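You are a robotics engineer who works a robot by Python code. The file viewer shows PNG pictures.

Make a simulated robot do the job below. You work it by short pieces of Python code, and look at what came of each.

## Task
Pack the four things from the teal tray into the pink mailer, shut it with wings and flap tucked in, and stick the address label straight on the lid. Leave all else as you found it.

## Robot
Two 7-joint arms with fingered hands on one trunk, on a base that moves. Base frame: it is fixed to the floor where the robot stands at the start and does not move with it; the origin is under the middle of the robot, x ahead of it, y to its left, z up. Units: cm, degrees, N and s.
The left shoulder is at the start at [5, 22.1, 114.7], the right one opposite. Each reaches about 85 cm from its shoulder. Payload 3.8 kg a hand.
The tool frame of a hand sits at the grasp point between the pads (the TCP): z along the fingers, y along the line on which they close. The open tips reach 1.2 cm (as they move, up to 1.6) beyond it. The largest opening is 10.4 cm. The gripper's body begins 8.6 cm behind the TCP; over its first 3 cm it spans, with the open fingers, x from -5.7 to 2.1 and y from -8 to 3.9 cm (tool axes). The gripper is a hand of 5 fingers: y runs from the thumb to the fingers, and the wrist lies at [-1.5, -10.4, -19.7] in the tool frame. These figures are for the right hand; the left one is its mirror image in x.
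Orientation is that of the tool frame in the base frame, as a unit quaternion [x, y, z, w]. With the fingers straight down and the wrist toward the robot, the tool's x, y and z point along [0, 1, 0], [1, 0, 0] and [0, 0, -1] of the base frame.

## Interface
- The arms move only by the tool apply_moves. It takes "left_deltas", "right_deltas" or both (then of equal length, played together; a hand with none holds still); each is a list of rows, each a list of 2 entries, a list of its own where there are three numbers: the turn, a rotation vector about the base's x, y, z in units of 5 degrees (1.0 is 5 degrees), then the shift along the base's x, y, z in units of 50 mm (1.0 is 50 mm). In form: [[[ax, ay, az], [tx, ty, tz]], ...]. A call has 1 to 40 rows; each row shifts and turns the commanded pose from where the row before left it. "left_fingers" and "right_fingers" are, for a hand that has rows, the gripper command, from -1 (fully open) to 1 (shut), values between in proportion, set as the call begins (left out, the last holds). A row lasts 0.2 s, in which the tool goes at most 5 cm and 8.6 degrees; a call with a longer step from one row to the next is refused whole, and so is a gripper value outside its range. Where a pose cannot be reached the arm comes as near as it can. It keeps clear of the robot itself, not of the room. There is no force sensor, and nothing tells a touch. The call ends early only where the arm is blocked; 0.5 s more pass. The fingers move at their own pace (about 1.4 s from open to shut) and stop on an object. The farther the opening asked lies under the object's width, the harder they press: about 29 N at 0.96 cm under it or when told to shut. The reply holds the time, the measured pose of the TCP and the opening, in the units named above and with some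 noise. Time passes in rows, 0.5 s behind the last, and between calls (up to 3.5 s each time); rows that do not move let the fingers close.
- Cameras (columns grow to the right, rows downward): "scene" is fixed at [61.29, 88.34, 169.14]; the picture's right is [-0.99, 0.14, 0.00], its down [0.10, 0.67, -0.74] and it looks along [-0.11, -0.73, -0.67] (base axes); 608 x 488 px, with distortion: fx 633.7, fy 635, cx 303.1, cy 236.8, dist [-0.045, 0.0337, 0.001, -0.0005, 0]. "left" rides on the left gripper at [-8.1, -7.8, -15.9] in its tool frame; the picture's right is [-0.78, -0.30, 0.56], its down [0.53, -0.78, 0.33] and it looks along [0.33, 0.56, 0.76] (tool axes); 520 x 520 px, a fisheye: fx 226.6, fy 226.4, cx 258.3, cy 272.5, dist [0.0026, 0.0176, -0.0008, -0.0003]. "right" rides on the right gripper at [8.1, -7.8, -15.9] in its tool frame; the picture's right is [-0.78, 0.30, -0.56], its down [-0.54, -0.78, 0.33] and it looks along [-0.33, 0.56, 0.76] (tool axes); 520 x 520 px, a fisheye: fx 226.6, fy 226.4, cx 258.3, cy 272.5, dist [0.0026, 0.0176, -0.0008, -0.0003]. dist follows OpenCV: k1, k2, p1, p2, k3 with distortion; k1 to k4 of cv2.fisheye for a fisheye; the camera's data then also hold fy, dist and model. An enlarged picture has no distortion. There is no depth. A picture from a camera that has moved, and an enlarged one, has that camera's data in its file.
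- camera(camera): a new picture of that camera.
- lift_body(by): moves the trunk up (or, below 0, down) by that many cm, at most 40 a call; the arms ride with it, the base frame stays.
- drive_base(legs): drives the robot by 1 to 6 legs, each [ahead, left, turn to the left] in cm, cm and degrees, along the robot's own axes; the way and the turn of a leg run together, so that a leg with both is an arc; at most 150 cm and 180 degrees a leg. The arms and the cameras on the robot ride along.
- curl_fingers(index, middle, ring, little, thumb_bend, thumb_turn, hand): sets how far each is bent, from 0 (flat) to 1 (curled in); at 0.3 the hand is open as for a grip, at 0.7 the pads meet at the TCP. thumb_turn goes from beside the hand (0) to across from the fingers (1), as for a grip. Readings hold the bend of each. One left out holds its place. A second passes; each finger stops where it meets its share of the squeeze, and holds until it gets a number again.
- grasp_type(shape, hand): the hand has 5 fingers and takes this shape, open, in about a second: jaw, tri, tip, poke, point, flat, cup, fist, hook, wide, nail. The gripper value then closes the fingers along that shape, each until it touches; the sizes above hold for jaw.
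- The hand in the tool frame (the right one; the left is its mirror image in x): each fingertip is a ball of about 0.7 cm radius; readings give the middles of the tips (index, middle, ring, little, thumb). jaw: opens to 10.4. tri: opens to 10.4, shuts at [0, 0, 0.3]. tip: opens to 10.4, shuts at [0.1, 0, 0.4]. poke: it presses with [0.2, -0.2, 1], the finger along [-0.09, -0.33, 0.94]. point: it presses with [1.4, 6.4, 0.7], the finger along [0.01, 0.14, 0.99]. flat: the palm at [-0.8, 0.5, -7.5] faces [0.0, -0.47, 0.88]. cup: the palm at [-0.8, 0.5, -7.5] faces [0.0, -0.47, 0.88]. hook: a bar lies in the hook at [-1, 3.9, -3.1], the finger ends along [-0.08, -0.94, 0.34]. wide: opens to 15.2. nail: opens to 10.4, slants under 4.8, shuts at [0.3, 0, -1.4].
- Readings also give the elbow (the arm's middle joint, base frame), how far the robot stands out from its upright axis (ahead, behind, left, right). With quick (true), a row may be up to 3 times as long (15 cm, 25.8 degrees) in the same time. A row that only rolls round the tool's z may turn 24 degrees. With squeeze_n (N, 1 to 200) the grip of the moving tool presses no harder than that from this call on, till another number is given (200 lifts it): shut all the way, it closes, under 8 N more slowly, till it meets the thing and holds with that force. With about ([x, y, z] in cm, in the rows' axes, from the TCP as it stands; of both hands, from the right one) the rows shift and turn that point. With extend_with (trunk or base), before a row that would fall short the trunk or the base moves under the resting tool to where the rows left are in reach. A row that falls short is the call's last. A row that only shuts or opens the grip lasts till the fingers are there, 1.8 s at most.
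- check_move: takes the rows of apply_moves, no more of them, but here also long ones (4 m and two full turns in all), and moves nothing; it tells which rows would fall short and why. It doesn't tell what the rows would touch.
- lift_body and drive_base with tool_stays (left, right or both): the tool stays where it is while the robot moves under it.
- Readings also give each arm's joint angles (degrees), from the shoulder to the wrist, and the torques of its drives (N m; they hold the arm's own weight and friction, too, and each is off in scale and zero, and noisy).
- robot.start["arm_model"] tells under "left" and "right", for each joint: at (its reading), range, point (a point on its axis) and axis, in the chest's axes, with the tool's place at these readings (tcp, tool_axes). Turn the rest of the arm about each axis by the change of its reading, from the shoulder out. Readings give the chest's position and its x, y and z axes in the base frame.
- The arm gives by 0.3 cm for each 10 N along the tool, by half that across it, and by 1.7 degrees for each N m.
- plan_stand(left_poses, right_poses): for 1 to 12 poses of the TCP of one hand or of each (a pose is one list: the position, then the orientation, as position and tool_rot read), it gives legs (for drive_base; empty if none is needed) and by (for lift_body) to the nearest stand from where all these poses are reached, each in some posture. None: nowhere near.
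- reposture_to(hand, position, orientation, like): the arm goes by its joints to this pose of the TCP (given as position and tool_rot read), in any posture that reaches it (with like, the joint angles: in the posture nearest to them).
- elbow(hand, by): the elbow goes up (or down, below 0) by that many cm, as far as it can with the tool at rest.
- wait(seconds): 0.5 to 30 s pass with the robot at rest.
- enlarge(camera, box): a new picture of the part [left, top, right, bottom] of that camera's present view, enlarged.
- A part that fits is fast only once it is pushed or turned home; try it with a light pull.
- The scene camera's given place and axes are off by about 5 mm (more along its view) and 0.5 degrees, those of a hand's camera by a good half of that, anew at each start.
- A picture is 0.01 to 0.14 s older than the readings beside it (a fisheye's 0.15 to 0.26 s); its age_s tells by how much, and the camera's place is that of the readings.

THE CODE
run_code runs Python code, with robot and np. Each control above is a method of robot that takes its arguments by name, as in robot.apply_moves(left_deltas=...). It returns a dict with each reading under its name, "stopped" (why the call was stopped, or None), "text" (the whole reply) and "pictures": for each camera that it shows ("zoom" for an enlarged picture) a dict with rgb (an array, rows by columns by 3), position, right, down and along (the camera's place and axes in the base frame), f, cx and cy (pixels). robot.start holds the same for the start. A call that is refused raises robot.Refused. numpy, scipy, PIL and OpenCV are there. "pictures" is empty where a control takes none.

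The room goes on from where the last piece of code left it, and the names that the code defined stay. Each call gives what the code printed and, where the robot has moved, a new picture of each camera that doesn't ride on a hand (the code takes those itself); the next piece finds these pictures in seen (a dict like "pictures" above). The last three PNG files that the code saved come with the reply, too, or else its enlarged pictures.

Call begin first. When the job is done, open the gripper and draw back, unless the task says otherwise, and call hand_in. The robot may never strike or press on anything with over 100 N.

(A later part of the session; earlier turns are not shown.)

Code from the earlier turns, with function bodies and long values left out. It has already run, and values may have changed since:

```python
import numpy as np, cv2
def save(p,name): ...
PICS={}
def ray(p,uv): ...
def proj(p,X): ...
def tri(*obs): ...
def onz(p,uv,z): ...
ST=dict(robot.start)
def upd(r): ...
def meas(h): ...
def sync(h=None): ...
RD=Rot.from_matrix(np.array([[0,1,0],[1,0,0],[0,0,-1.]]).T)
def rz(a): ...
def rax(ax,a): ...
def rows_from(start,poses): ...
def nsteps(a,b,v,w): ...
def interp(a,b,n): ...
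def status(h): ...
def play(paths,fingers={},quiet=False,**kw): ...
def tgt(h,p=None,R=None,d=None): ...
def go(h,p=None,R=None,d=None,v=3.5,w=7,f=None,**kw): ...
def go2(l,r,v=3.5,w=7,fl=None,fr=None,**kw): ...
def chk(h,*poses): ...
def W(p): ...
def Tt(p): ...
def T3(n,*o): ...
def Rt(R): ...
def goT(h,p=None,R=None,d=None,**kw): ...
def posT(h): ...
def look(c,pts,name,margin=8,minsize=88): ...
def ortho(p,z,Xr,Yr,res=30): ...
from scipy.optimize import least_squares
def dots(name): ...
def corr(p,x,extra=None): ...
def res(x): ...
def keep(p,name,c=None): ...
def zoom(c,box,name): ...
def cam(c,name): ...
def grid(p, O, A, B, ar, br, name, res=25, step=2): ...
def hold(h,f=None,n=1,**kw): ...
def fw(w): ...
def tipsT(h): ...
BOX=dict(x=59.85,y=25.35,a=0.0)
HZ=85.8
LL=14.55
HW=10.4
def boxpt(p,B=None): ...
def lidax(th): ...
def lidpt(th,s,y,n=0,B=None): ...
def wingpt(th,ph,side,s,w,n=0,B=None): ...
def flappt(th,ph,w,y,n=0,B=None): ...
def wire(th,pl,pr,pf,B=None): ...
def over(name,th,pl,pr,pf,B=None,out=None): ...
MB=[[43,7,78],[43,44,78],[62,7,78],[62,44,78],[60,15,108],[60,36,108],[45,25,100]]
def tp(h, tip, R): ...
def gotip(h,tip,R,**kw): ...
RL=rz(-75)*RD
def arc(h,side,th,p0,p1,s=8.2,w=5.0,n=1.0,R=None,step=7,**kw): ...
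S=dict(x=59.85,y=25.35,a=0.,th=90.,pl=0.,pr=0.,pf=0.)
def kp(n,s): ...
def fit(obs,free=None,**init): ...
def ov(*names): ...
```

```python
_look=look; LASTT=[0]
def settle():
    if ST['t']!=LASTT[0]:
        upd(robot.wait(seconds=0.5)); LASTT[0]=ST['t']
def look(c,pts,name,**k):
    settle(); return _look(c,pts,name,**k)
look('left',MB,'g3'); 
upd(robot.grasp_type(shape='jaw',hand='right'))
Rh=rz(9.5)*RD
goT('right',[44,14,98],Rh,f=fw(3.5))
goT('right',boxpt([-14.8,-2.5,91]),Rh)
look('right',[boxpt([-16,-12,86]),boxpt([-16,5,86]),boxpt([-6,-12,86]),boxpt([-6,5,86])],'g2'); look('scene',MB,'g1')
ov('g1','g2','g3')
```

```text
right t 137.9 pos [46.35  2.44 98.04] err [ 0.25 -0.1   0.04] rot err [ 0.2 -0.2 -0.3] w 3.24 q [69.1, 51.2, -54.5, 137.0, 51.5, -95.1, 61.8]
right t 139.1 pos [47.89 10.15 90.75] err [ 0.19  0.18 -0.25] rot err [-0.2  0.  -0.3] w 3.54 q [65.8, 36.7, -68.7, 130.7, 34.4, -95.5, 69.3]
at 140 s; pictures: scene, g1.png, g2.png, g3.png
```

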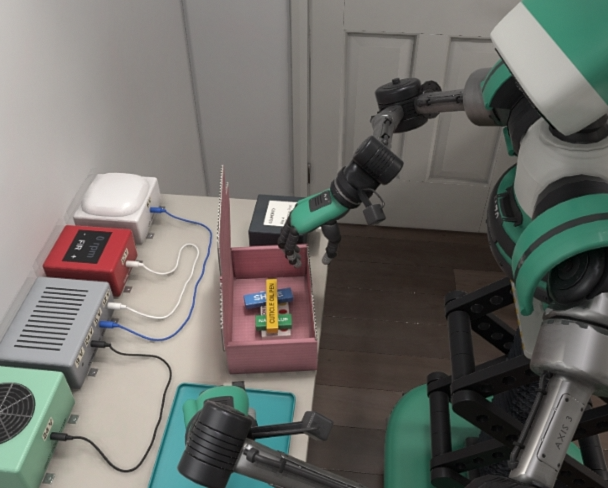

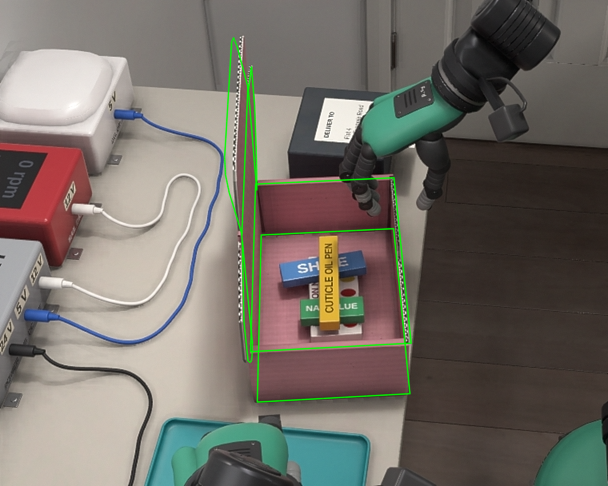

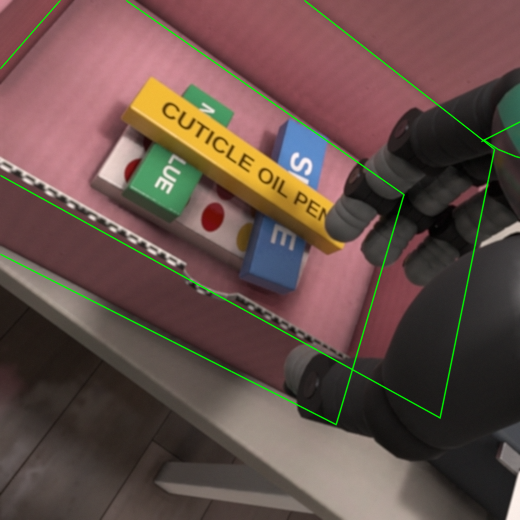

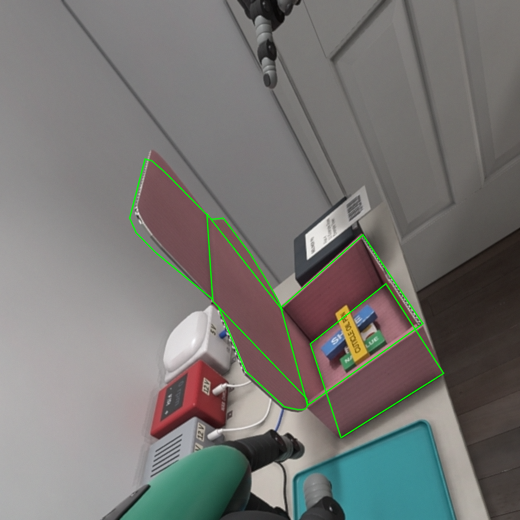

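```python
fit({'g1':{'FLt':(408,343),'FRt':(394,175),'BLt':(248,346),'FLb':(405,396),'BLb':(253,402),'BRt':(257,180)},
     'g3':{'FLt':(421,327),'FLb':(439,377),'BLb':(337,438),'BLt':(305,406),'lidL':(211,300),'wL':(243,372),'BRt':(281,309)}},free=['x','y','a','th','pl'],pf=0)
goT('right',boxpt([-14.8,-2.8,84.0]),rz(S['a'])*RD,v=1.5)
hold('right',1.0,n=1,squeeze_n=15); hold('right',n=3); print(ST['right_fingertips'],ST['right_joint torques'])
look('scene',MB,'g1'); ov('g1')
B0=dict(x=60.0,y=25.35,a=0)
goT('right',boxpt([-14.8,-2.8,84.0],B0),RD,v=0.5,w=2)
BOX.update(B0); S.update(B0)
look('scene',MB,'g2'); look('left',MB,'g3'); ov('g2','g3')
```

```text
{'x': 58.05, 'y': 26.36, 'a': 8.37, 'th': 87.9, 'pl': 1.54, 'pr': 0.0, 'pf': 0} rms 0.13
right t 141.0 pos [48.01  9.67 83.91] err [ 0.22 -0.12 -0.09] rot err [-0.1  0.1 -0. ] w 3.54 q [59.0, 38.2, -74.2, 127.2, 24.6, -88.0, 70.9]
right t 142.9 pos [47.99  9.65 83.88] err [ 0.2  -0.14 -0.12] rot err [-0.1 -0.1 -0. ] w 0.2 q [59.0, 38.3, -74.3, 127.2, 24.6, -88.0, 70.9]
right t 143.6 pos [47.97  9.67 83.86] err [ 0.18 -0.12 -0.14] rot err [-0.1 -0.1 -0. ] w 0.04 q [58.9, 38.3, -74.3, 127.2, 24.6, -87.9, 70.8]
[[0.62, 0.55, 0.27], [-1.1, 0.46, 0.43], [-2.75, 0.56, -0.13], [-4.28, 0.5, -1.27], [-0.05, -0.69, 0.2]] [15.48, 1.07, 7.56, 3.41, -0.83, 0.09, 0.04]
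right t 145.5 pos [49.53 10.45 84.05] err [ 0.12 -0.06  0.05] rot err [0.2 0.1 0.1] w 0.0 q [59.7, 32.6, -74.3, 122.6, 22.9, -94.0, 77.2]
at 146 s; pictures: scene, g1.png, g2.png, g3.png
```

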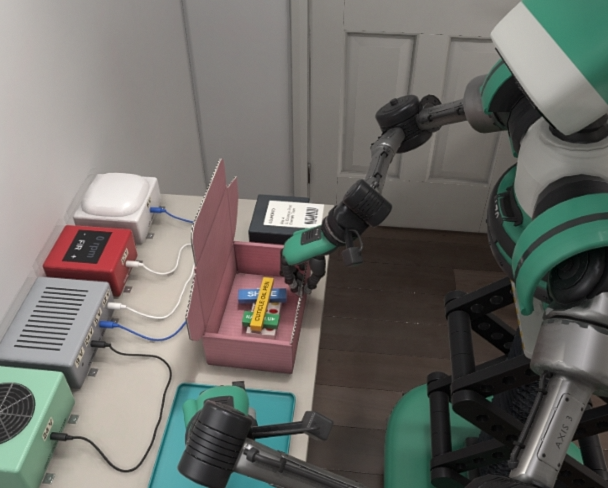

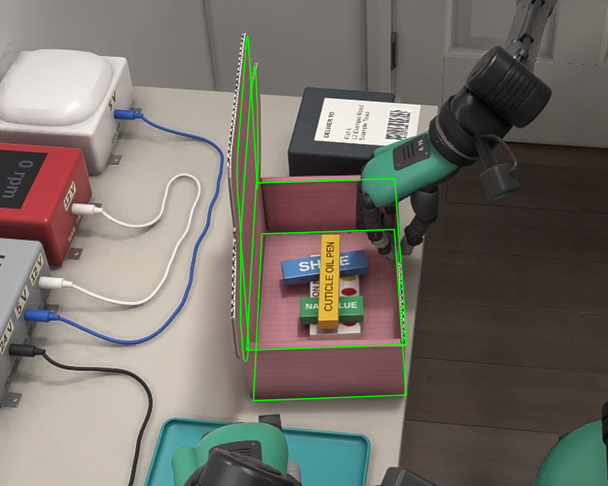

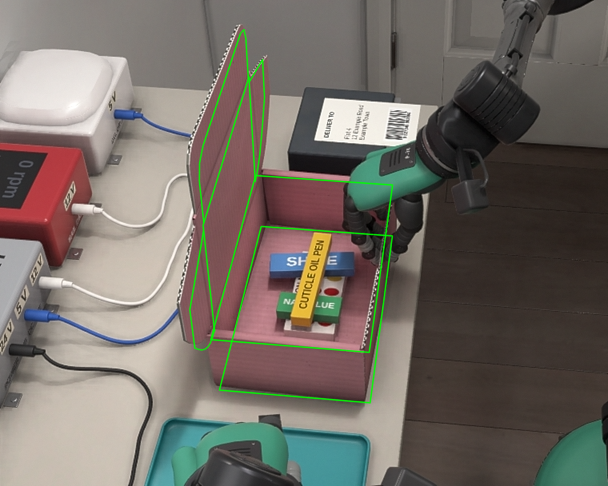

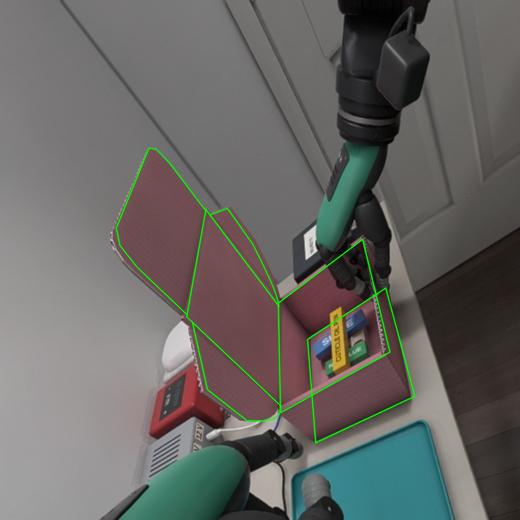

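```python
goT('right',R=rz(1.2)*RD,d=[-0.1,0.3,-0.35],v=0.2); print(ST['right_fingertips'],ST['right_joint torques'])
look('scene',MB,'g1'); look('left',MB,'g3'); 
```

```text
right t 146.8 pos [49.48 10.76 83.88] err [ 0.1  -0.07  0.23] rot err [ 0.2 -0.  -0.2] w 0.08 q [59.6, 32.3, -74.7, 122.5, 22.5, -93.2, 76.6]
[[0.57, 0.61, 0.24], [-0.98, 0.52, 0.36], [-2.78, 0.53, -0.15], [-4.14, 0.46, -1.33], [0.03, -0.79, 0.22]] [14.35, -0.5, 5.84, 3.54, -0.22, 0.27, -0.01]
at 147 s; pictures: scene, g1.png, g3.png
```

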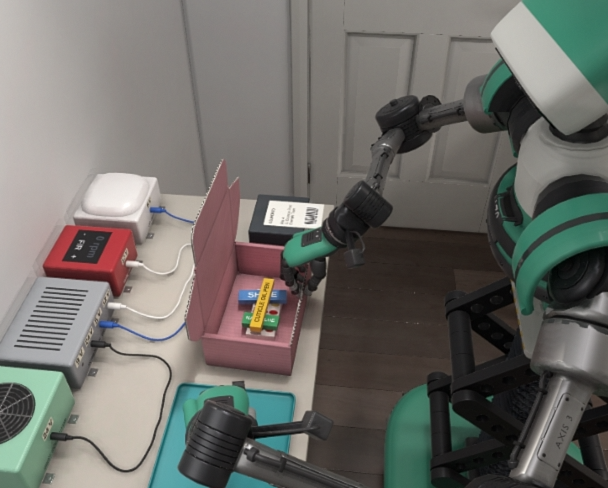

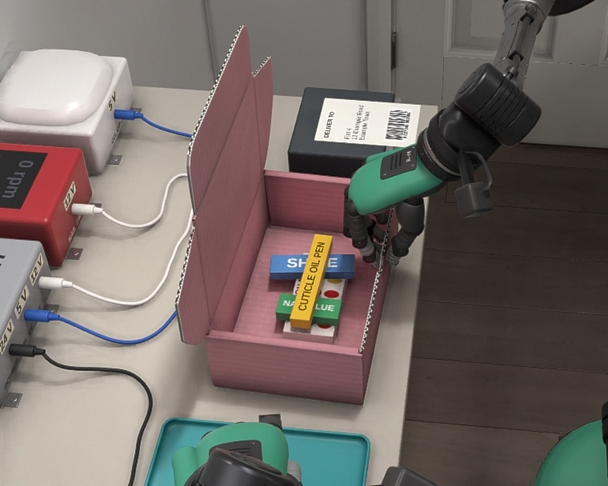

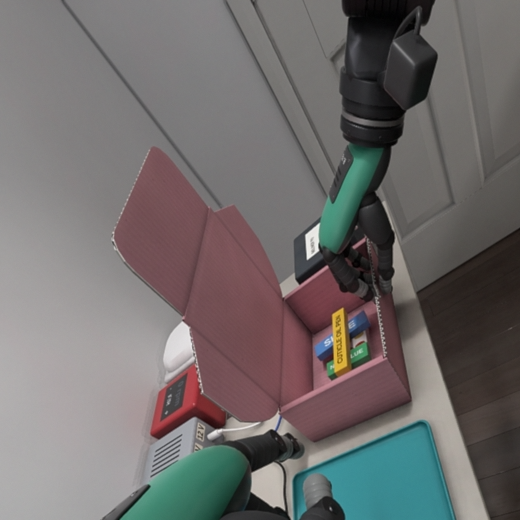

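```python
fit({'g1':{'FLt':(362,354),'BLt':(206,336),'FLb':(362,404),'BLb':(212,386),'BRt':(265,171),'wR':(271,56),'wL':(176,311)},
     'g3':{'FLt':(386,358),'FLb':(411,401),'BLb':(313,442),'BLt':(280,413),'lidL':(184,318),'wL':(201,391),'BRt':(284,298),'wR':(234,205)}},free=['x','y','a','th','pl','pr'],pf=0)
RL=rz(-80)*RD
gotip('left',[58,47.5,92.3],RL)
gotip('left',wingpt(90,-20,1,6.5,10,1),RL)
gotip('left',wingpt(90,-15,1,6.5,5.6,1),RL,v=2)
arc('left',1,90,-15,35,s=6.5,w=5.6,R=RL,step=5)
print(ST['left_fingertips'][0],ST['left_joint torques'])
look('scene',MB,'g1'); look('left',MB,'g3'); look('right',MB,'g2'); S['pl']=35; ov('g1','g2','g3')
```

```text
{'x': 59.85, 'y': 24.94, 'a': -3.65, 'th': 88.36, 'pl': 0.84, 'pr': -2.61, 'pf': 0} rms 0.13
left t 148.5 pos [69.69 39.5  91.32] err [ 0.14 -0.    0.02] rot err [0.  0.2 0.1] w 3.9 q [55.2, 41.8, -19.7, 72.1, 82.8, -99.4, -67.4]
left t 149.5 pos [75.79 34.   91.61] err [-0.1  -0.33  0.31] rot err [0.  0.5 0.1] w 3.9 q [72.6, 28.6, -27.4, 45.3, 75.0, -96.8, -75.5]
left t 150.7 pos [72.57 31.23 91.29] err [-0.26  0.01 -0.01] rot err [0.  0.2 0.1] w 3.9 q [64.4, 30.3, -25.7, 61.7, 76.1, -96.1, -65.9]
left t 153.2 pos [68.21 32.75 91.29] err [-0.05  0.02 -0.01] rot err [0.  0.1 0.5] w 3.84 q [54.1, 36.6, -21.4, 78.7, 79.4, -96.8, -59.0]
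[-0.89, 8.17, -1.07] [14.1, 2.16, 5.29, 4.65, 1.27, -0.11, -0.1]
at 154 s; pictures: scene, g1.png, g2.png, g3.png
```

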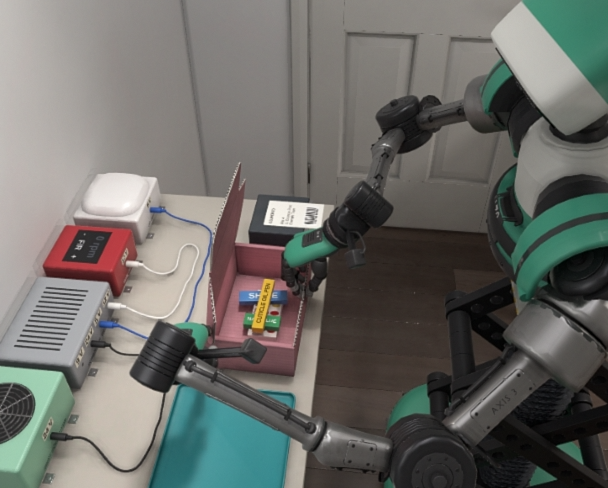

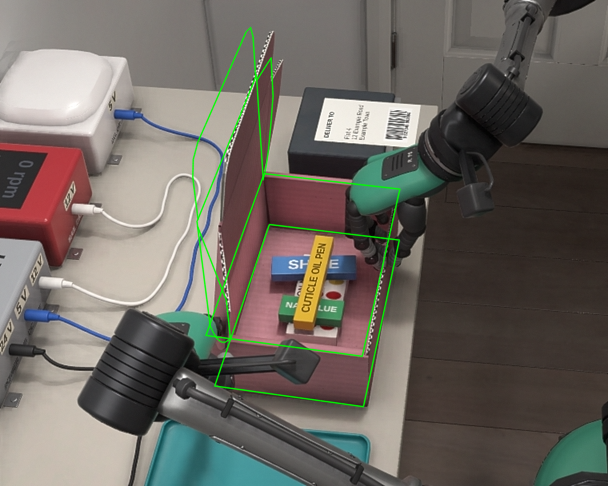

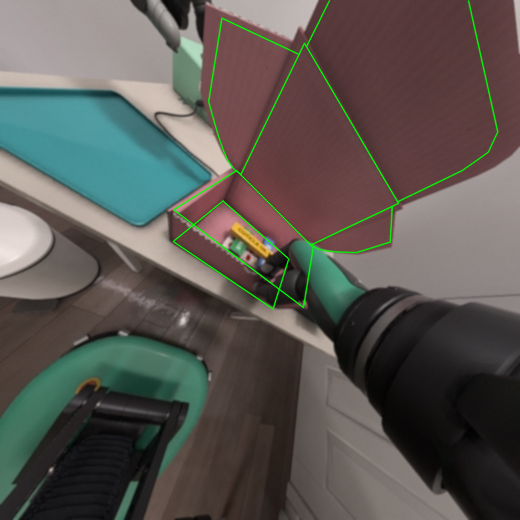

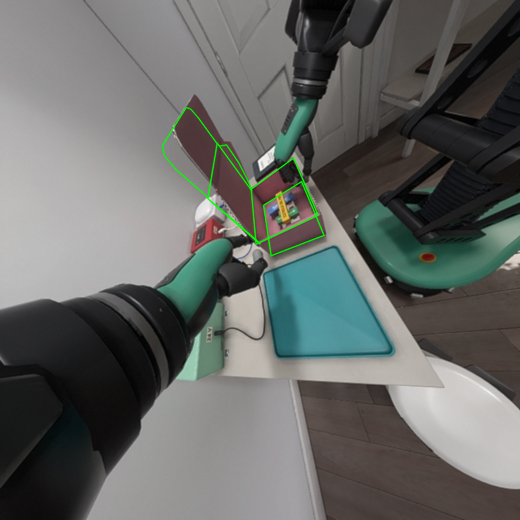

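```python
fit({'g1':{'FLt':(368,353),'FLb':(367,405),'BRt':(264,173),'wR':(281,59),'wL':(229,311),'fR':(272,34)},
     'g2':{'FLt':(169,210),'BLt':(236,172),'lidL':(302,26),'wL':(207,5),'lidR':(402,203)}},free=['x','y','a','th','pl','pr','pf'])
print(tipsT('left')[0])
cam('right','g2'); ov('g2'); look('scene',[[50,10,86],[62,42,86],[58,15,108],[58,42,100]],'g1'); look('left',[[52,35,86],[62,42,86],[58,35,101],[58,44,100],[55,44,88]],'g3');
```

```text
{'x': 59.62, 'y': 25.22, 'a': -2.31, 'th': 84.09, 'pl': 25.06, 'pr': 1.31, 'pf': 5.62} rms 0.15
[58.46 40.79 92.21]
at 154 s; pictures: g2.png, g1.png, g3.png
```

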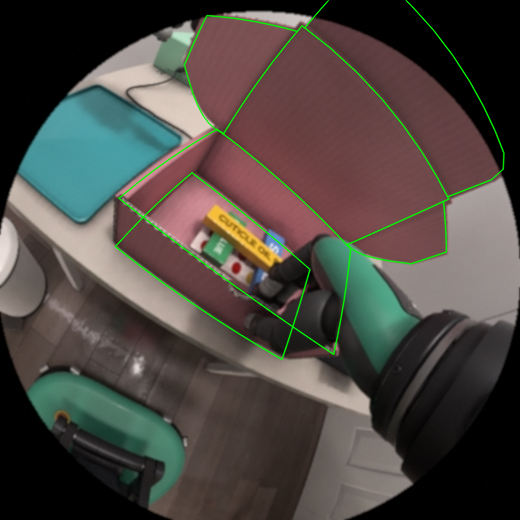

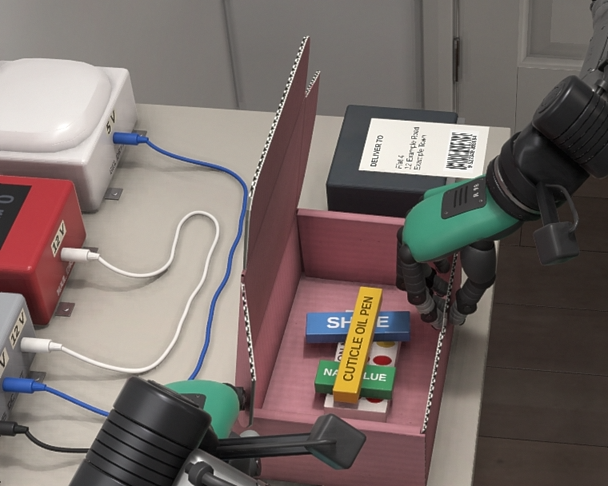

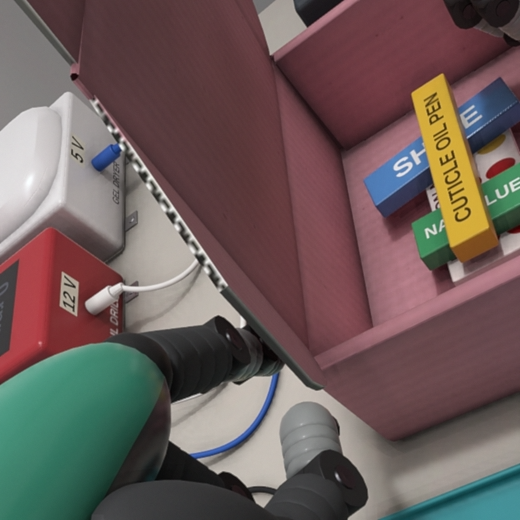

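```python
S['pf']=0
play({'left':[tp('left',wingpt(th,p,1,6.6,5.4,1.0),RL) for th,p in zip(np.linspace(86,88,12),np.linspace(30,90,12))]})
print(ST['left_fingertips'][0],ST['left_joint torques'])
S.update(th=87,pl=90)
look('scene',MB,'g1'); cam('right','g2'); look('left',[[52,30,86],[62,42,86],[58,35,101],[52,35,100],[50,40,88]],'g3'); ov('g1','g2','g3')
```

```text
left t 156.6 pos [63.2  30.18 91.27] err [-0.25  0.11  0.06] rot err [0.  0.2 0.1] w 3.55 q [47.2, 39.1, -21.4, 92.9, 81.1, -94.2, -50.4]
[-0.76, 7.68, -0.72] [12.97, 1.92, 6.91, 3.86, 0.77, 0.26, -0.01]
at 157 s; pictures: scene, g1.png, g2.png, g3.png
```

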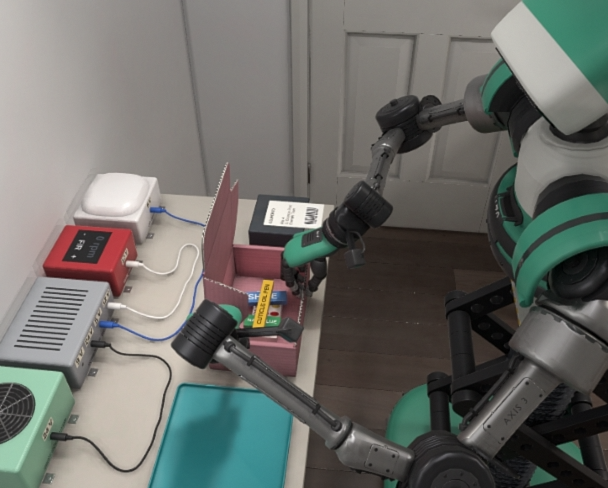

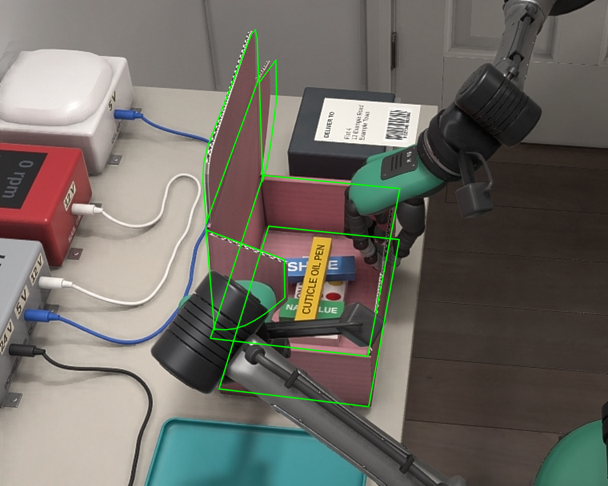

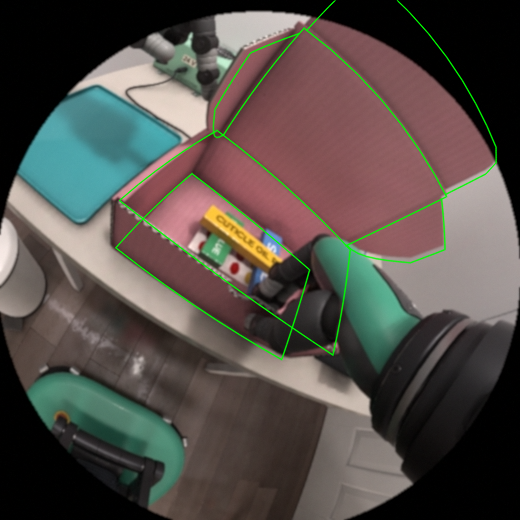

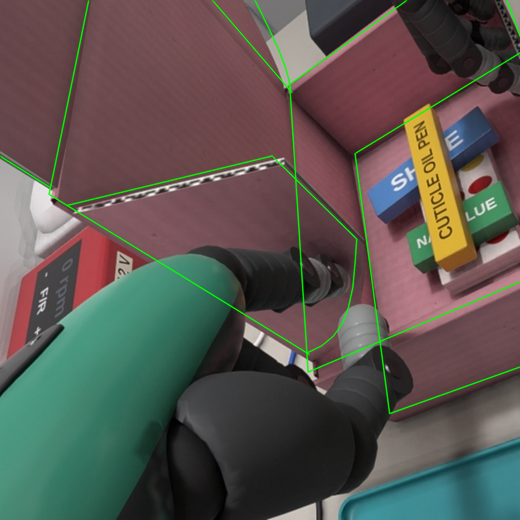

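```python
play({'left':[tp('left',wingpt(88,p,1,6.6,5.4,0.8),RL) for p in np.linspace(95,125,7)]})
print(ST['left_fingertips'][0],ST['left_joint torques'])
S.update(th=89,pl=123)
look('scene',MB,'g1'); ov('g1')
play({'left':[tp('left',wingpt(88,p,1,6.6,5.6,1.0),RL) for p in np.linspace(115,70,6)]})
goT('left',d=[0,7,0],v=2)
look('scene',MB,'g2'); look('left',[[52,30,86],[62,42,86],[58,35,101],[52,35,100],[50,40,88]],'g3'); 
```

```text
left t 159.0 pos [62.68 26.64 91.28] err [-0.27  0.02  0.05] rot err [-0.2  0.2 -0.1] w 3.34 q [49.0, 35.5, -24.4, 93.3, 78.5, -93.1, -47.1]
[-0.84, 7.4, -0.51] [13.32, 1.86, 7.27, 3.93, 0.73, 0.39, -0.05]
left t 161.3 pos [64.25 31.85 91.35] err [-0.19  0.14  0.13] rot err [-0.2  0.4  0. ] w 3.55 q [47.9, 40.0, -20.7, 90.2, 81.9, -95.1, -53.1]
left t 162.6 pos [66.   38.5  91.37] err [-0.2   0.02  0.15] rot err [-0.2  0.2  0. ] w 3.65 q [47.3, 44.9, -16.7, 84.2, 85.4, -97.9, -61.5]
at 163 s; pictures: scene, g1.png, g2.png, g3.png
```

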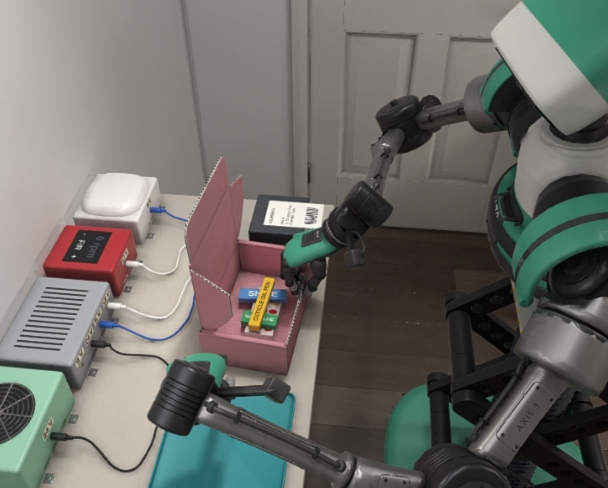

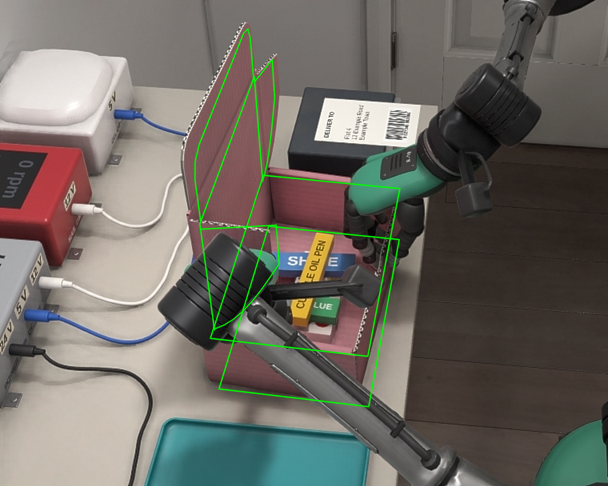

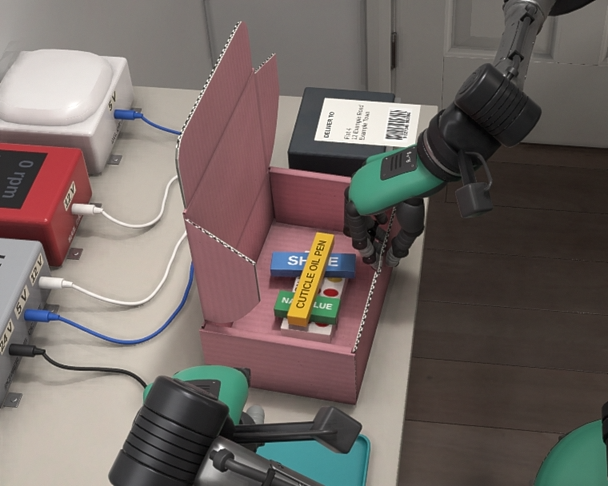

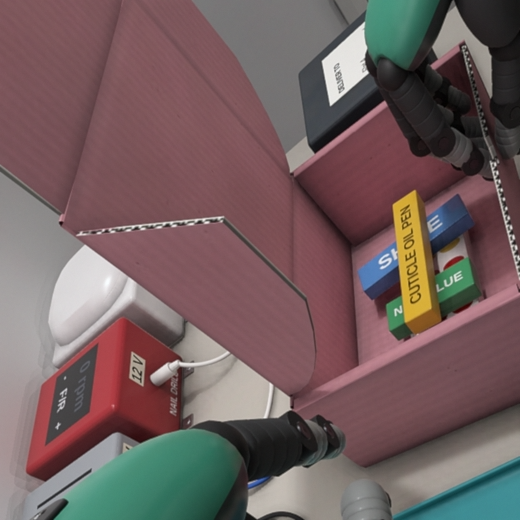

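```python
fit({'g2':{'FLt':(355,355),'FLb':(356,404),'BLt':(200,328),'BLb':(206,381),'BRt':(270,167),'wR':(275,52),'wL':(255,263),'wL2':(260,301),'lidL':(184,211),'fR':(240,23)},
     'g3':{'FLt':(523,292),'BLt':(292,399),'BLb':(352,466),'BRt':(291,174),'lidL':(60,222),'wL':(224,217),'wL2':(307,298),'FRt':(463,42)}},free=['x','y','a','th','pl','pr'],pf=0)
ov('g2','g3'); print(ST['right_fingertips'],ST['right_joint torques']); status('right')
```

```text
{'x': 60.05, 'y': 24.13, 'a': -6.23, 'th': 91.02, 'pl': 74.84, 'pr': -0.17, 'pf': 0} rms 0.16
[[0.62, 0.65, 0.45], [-1.03, 0.41, 0.31], [-2.74, 0.33, -0.09], [-4.29, 0.52, -1.31], [0.14, -0.65, 0.26]] [14.11, -0.19, 6.13, 3.1, -0.33, -0.06, 0.0]
right t 163.1 pos [49.49 10.84 83.76] err [0.11 0.01 0.11] rot err [0.1 0.1 0.2] w 0.03 q [59.5, 32.4, -74.7, 122.4, 22.5, -93.0, 76.5]
at 163 s; pictures: g2.png, g3.png
```

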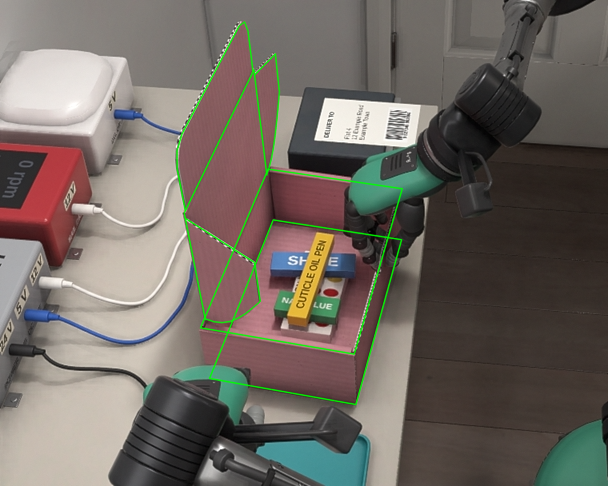

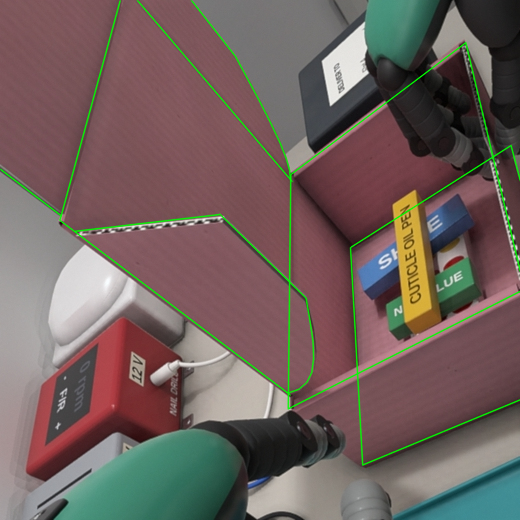

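```python
goT('right',R=rz(5)*RD,v=0.3,w=1.5)
look('scene',MB,'g2'); 
RL2=rz(-55)*RD
gotip('left',[53.5,41,92.4],RL2,v=2)
look('scene',MB,'g1');
```

```text
right t 164.0 pos [49.48 10.85 83.76] err [0.1  0.02 0.11] rot err [ 0.2 -0.1 -0.1] w 0.0 q [59.6, 33.7, -74.7, 123.0, 23.3, -90.1, 73.6]
left t 165.8 pos [59.9  34.25 91.33] err [-0.13  0.03 -0.07] rot err [-0.1  0.1  0.5] w 3.88 q [28.0, 50.4, -8.8, 113.9, 75.5, -83.2, -24.6]
at 166 s; pictures: scene, g2.png, g1.png
```

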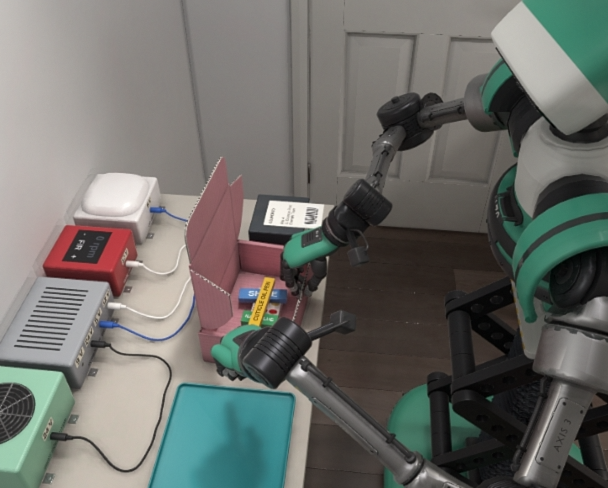

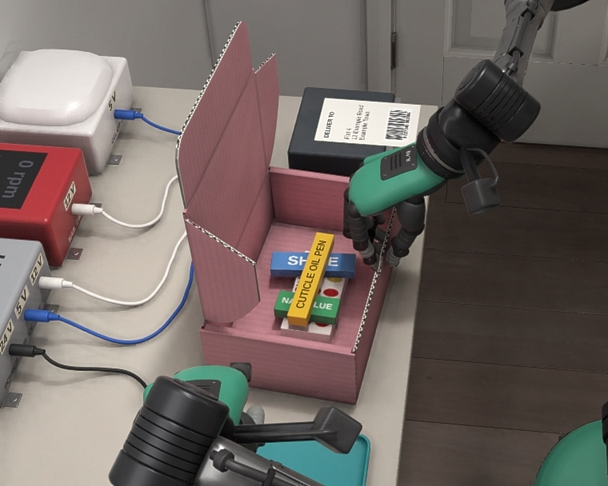

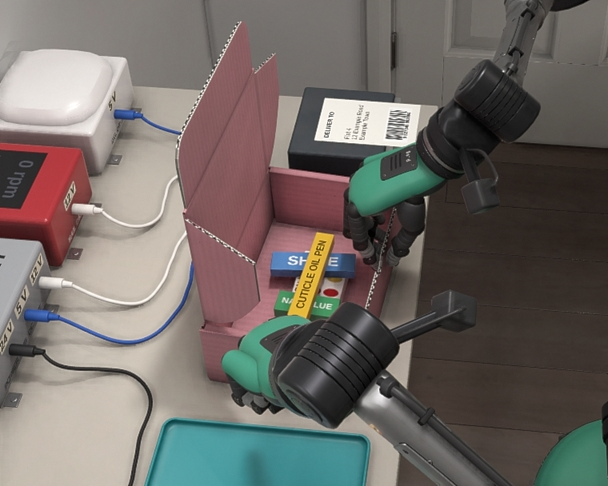

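```python
goT('right',R=rz(8)*RD,v=0.3,w=1.5)
play({'left':[tp('left',wingpt(th,p,1,6.6,5.4,0.7),RL2) for th,p in zip(np.linspace(91,94,15),np.linspace(62,143,15))]})
print(ST['left_fingertips'][0],tipsT('left')[0])
look('scene',MB,'g1'); cam('right','g2'); look('left',[[52,26,86],[62,38,86],[58,35,101],[54,28,100],[48,36,88]],'g3')
```

```text
right t 167.1 pos [49.58 10.89 83.79] err [0.2  0.06 0.14] rot err [ 0.2  0.1 -0.1] w 0.08 q [59.9, 34.6, -74.5, 123.0, 24.8, -87.8, 70.9]
left t 170.6 pos [61.09 23.56 91.47] err [-0.24  0.04 -0.18] rot err [0.1 0.1 0.2] w 3.99 q [43.6, 36.8, -25.6, 108.0, 63.7, -84.4, -15.6]
[-0.76, 8.29, -1.14] [57.41 30.89 92.59]
at 171 s; pictures: scene, g1.png, g2.png, g3.png
```

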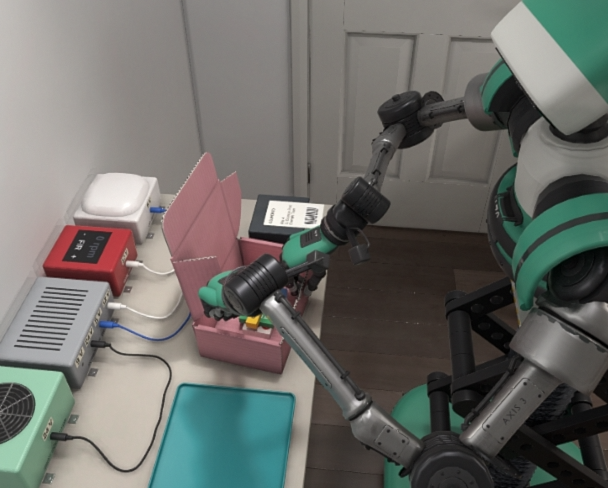

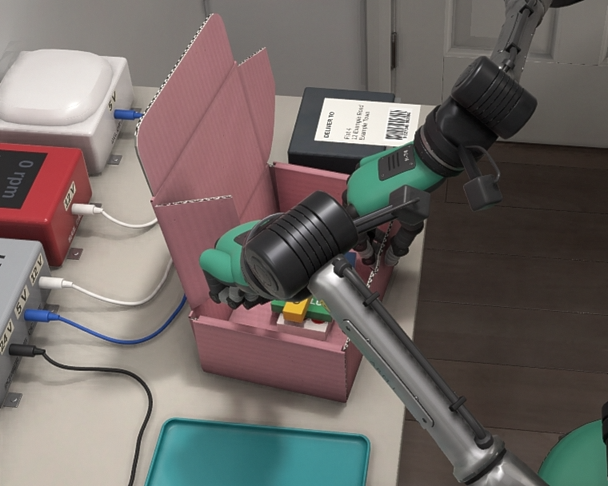

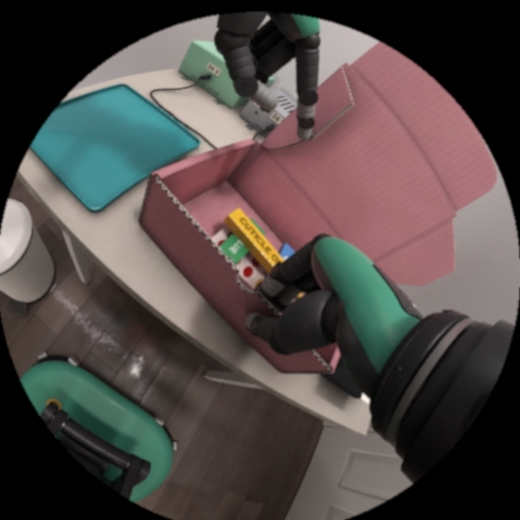

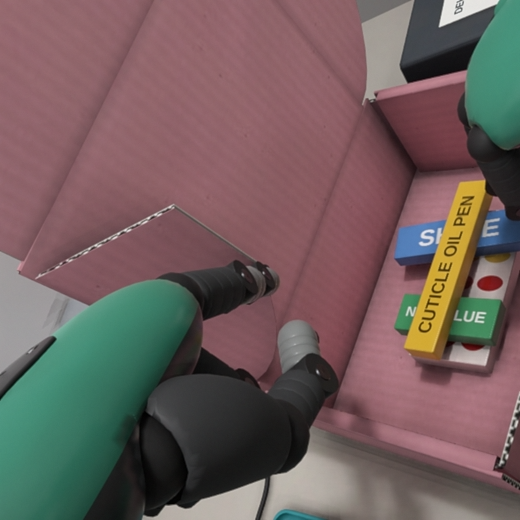

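```python
fit({'g1':{'FLt':(346,346),'FLb':(346,402),'BLt':(191,313),'BLb':(204,370),'BRt':(273,163),'wR':(266,47),'wL':(231,197),'lidL':(151,200),'fR':(216,15)},
     'g2':{'FLt':(152,175),'BLt':(254,141),'lidL':(352,63),'wL':(355,103),'lidR':(456,214)},
     'g3':{'BRt':(372,97),'lidL':(19,273),'wL':(174,205)}},free=['x','y','a','th','pl','pr','pf'])
ov('g1','g2','g3'); print(ST['right_fingertips'],ST['right_joint torques']); print([kp(k,S).round(1) for k in ['FLt','FRt','BLt','BRt']])
```

```text
{'x': 60.33, 'y': 23.2, 'a': -9.28, 'th': 101.06, 'pl': 129.87, 'pr': 1.15, 'pf': 2.63} rms 0.17
[[0.46, 0.67, 0.47], [-1.17, 0.26, 0.3], [-2.69, 0.01, -0.08], [-4.29, 0.52, -1.31], [0.07, -0.67, 0.2]] [13.72, -0.29, 5.87, 3.28, -0.15, 0.12, -0.09]
[array([47.4, 36.9, 85.8]), array([43.7, 14.4, 85.8]), array([62.3, 34.4, 85.8]), array([58.6, 11.9, 85.8])]
at 171 s; pictures: g1.png, g2.png, g3.png
```

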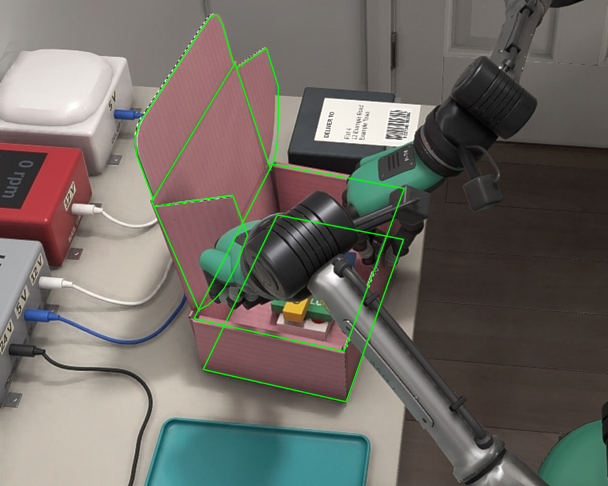

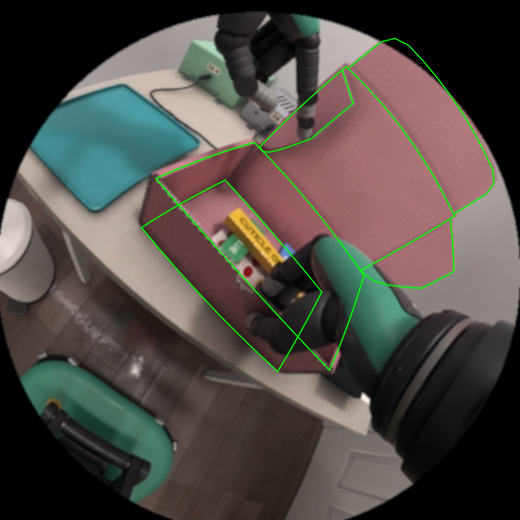

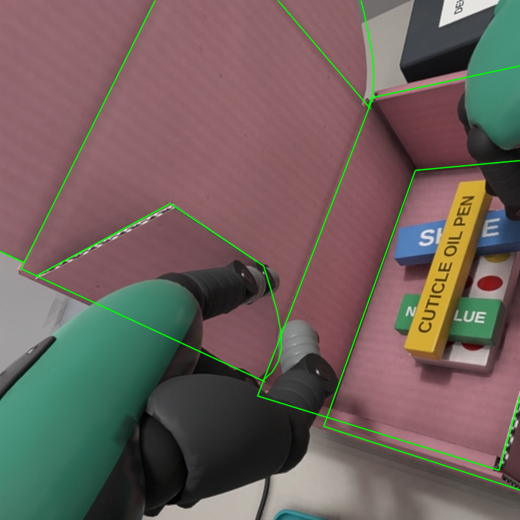

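```python
def wingco(P,th,ph,side):
    O=wingpt(th,ph,side,0,0,0); A=np.stack([wingpt(th,ph,side,*v)-O for v in np.eye(3)],1); return np.linalg.solve(A,np.array(P)-O).round(2),A
co,A=wingco(tipsT('left')[0],S['th'],S['pl'],1); print(co,A.round(2))
d=-1.6*A[:,2]-0.3*A[:,1]; print(d)
goT('left',d=d,v=0.4)
look('scene',MB,'g1'); look('left',[[52,26,86],[62,38,86],[58,35,101],[54,28,100],[48,36,88]],'g3')
goT('left',d=-d+[-2.5,2.5,0],v=1)
goT('left',d=[-1,6,0],v=1.5)
goT('left',d=[2,6,0],v=2.5)
look('scene',MB,'g2');
```

```text
[5.88 6.53 0.88] [[ 0.19 -0.85 -0.5 ]
 [-0.03 -0.51  0.86]
 [ 0.98  0.15  0.12]]
[ 1.04945126 -1.22090384 -0.24092709]
left t 172.6 pos [61.83 22.06 91.61] err [-0.21 -0.01  0.2 ] rot err [-0.   0.1  0.1] w 3.54 q [45.7, 34.4, -27.4, 105.3, 62.3, -84.1, -15.6]
left t 174.9 pos [59.28 26.53 91.66] err [-0.26 -0.04  0.01] rot err [-0.   0.1  0.1] w 3.65 q [37.9, 42.0, -21.0, 113.7, 66.9, -84.0, -15.9]
left t 176.4 pos [59.95 32.57 91.64] err [-0.12 -0.05 -0.01] rot err [-0.   0.1  0.1] w 3.89 q [31.2, 49.2, -12.3, 113.6, 74.4, -83.0, -22.7]
left t 177.6 pos [63.29 37.9  91.59] err [-0.22 -0.03 -0.06] rot err [0.1 0.1 0.1] w 3.89 q [31.4, 51.9, -8.6, 104.8, 79.3, -83.8, -32.3]
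at 178 s; pictures: scene, g1.png, g3.png, g2.png
```

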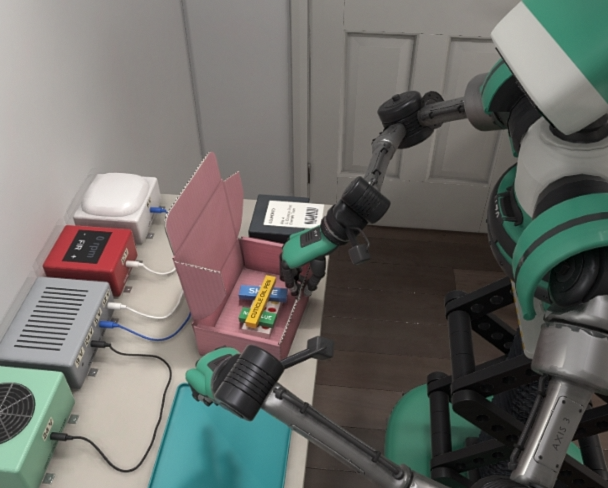

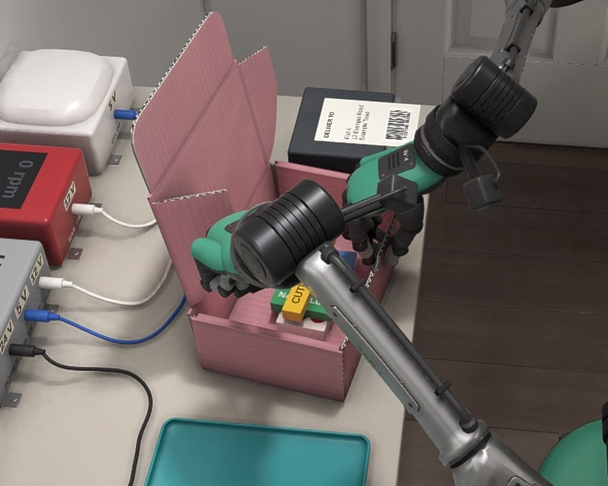

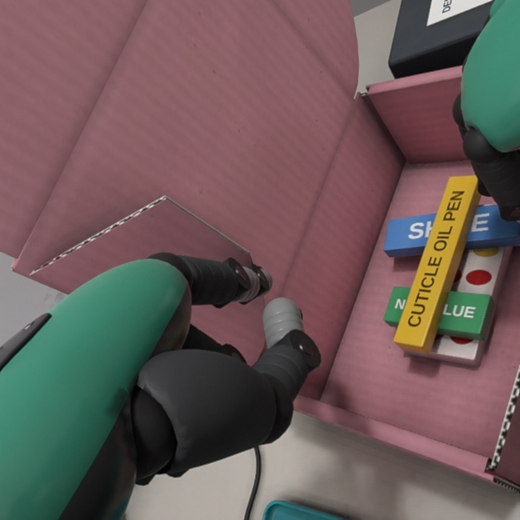

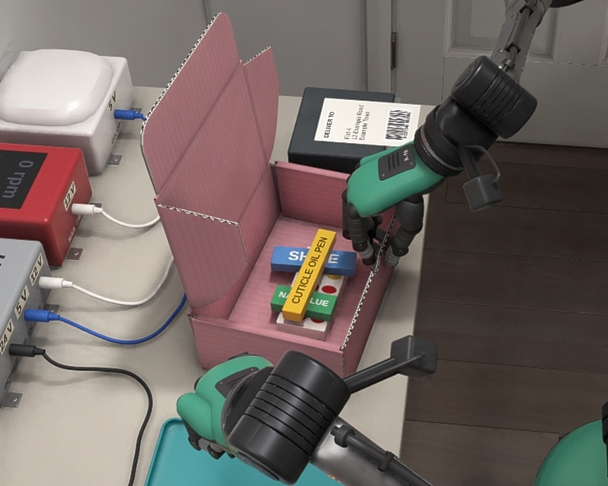

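```python
fit({'g1':{'FLt':(343,344),'FLb':(343,400),'BLt':(188,310),'BLb':(202,367),'BRt':(274,161),'wR':(267,45),'wL':(226,190),'lidL':(148,197),'fR':(215,14)},
     'g3':{'BRt':(366,92),'lidL':(13,270),'wL':(165,196)}},free=['x','y','a','th','pl','pr','pf'])
look('left',MB,'g3')
fit({'g2':{'FLt':(342,352),'BLt':(188,315),'BRt':(274,163),'wR':(270,46),'wL':(237,221),'lidL':(155,203),'fR':(224,15)}},free=['x','y','a','th','pl','pr','pf'])
ov('g2','g3')
```

```text
{'x': 60.43, 'y': 22.9, 'a': -9.86, 'th': 102.16, 'pl': 132.15, 'pr': 2.87, 'pf': 4.55} rms 0.17
{'x': 60.39, 'y': 23.1, 'a': -10.37, 'th': 98.81, 'pl': 100.82, 'pr': -1.22, 'pf': 1.49} rms 0.11
at 178 s; pictures: g2.png, g3.png
```

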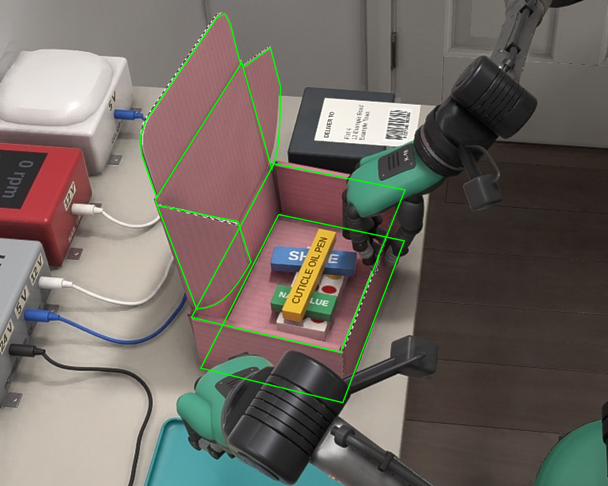

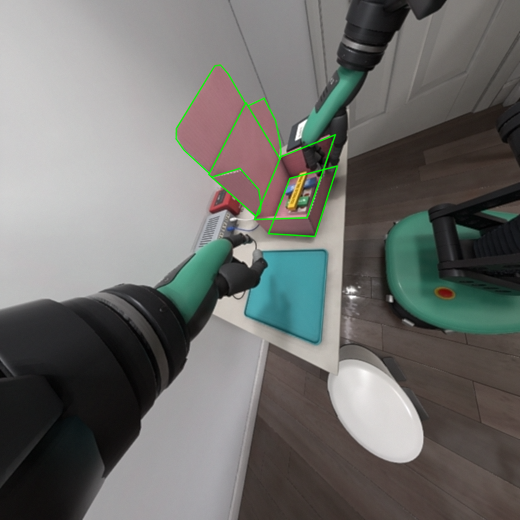

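```python
goT('right',R=rz(-3)*RD,d=[0,0,0.3],v=0.3,w=3)
hold('right',fw(3.5),n=2)
goT('right',d=[0,0,8],v=2)
goT('right',[47,-3,99],rz(60)*RD)
upd(robot.grasp_type(shape='point',hand='right'))
upd(robot.curl_fingers(hand='right',index=0.12,thumb_bend=1.0,thumb_turn=0.6))
goT('left',[46,46,95],rz(-10)*RD)
upd(robot.grasp_type(shape='jaw',hand='left'))
goT('left',boxpt([-14.8,3,93]),rz(-9)*RD,f=fw(3.5))
look('scene',MB,'g1'); look('left',[boxpt([-16,-12,86]),boxpt([-16,12,86]),boxpt([0,-12,86]),boxpt([-6,12,86])],'g2'); ov('g1','g2')
```

```text
right t 179.3 pos [49.66 10.85 83.93] err [ 0.28  0.02 -0.02] rot err [0.1 0.2 0. ] w 0.0 q [58.9, 30.4, -73.9, 121.5, 21.4, -96.8, 79.3]
right t 181.0 pos [49.66 10.83 83.96] err [ 0.28 -0.    0.01] rot err [0.1 0.2 0. ] w 3.32 q [58.9, 30.4, -73.9, 121.6, 21.4, -96.8, 79.4]
right t 182.3 pos [49.43 10.74 91.72] err [ 0.05 -0.09 -0.23] rot err [0.1 0.2 0. ] w 3.34 q [65.0, 28.3, -66.7, 125.5, 30.2, -106.3, 77.1]
right t 184.8 pos [ 44.99 -14.52  98.86] err [ 0.24  0.15 -0.14] rot err [ 0.2 -0.1  0.2] w 3.34 q [57.1, 79.3, -38.9, 112.3, 106.9, -70.5, -32.3]
left t 189.8 pos [55.98 33.   94.96] err [-0.07 -0.02 -0.04] rot err [-0.2  0.1  0.4] w 3.89 q [25.4, 51.2, -10.2, 136.6, 46.5, -92.8, 33.3]
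left t 192.2 pos [51.84 15.98 92.97] err [-0.24 -0.21 -0.03] rot err [0.1 0.1 0.2] w 3.61 q [45.8, 24.5, -45.1, 127.9, 22.0, -105.7, 48.3]
at 193 s; pictures: scene, g1.png, g2.png
```

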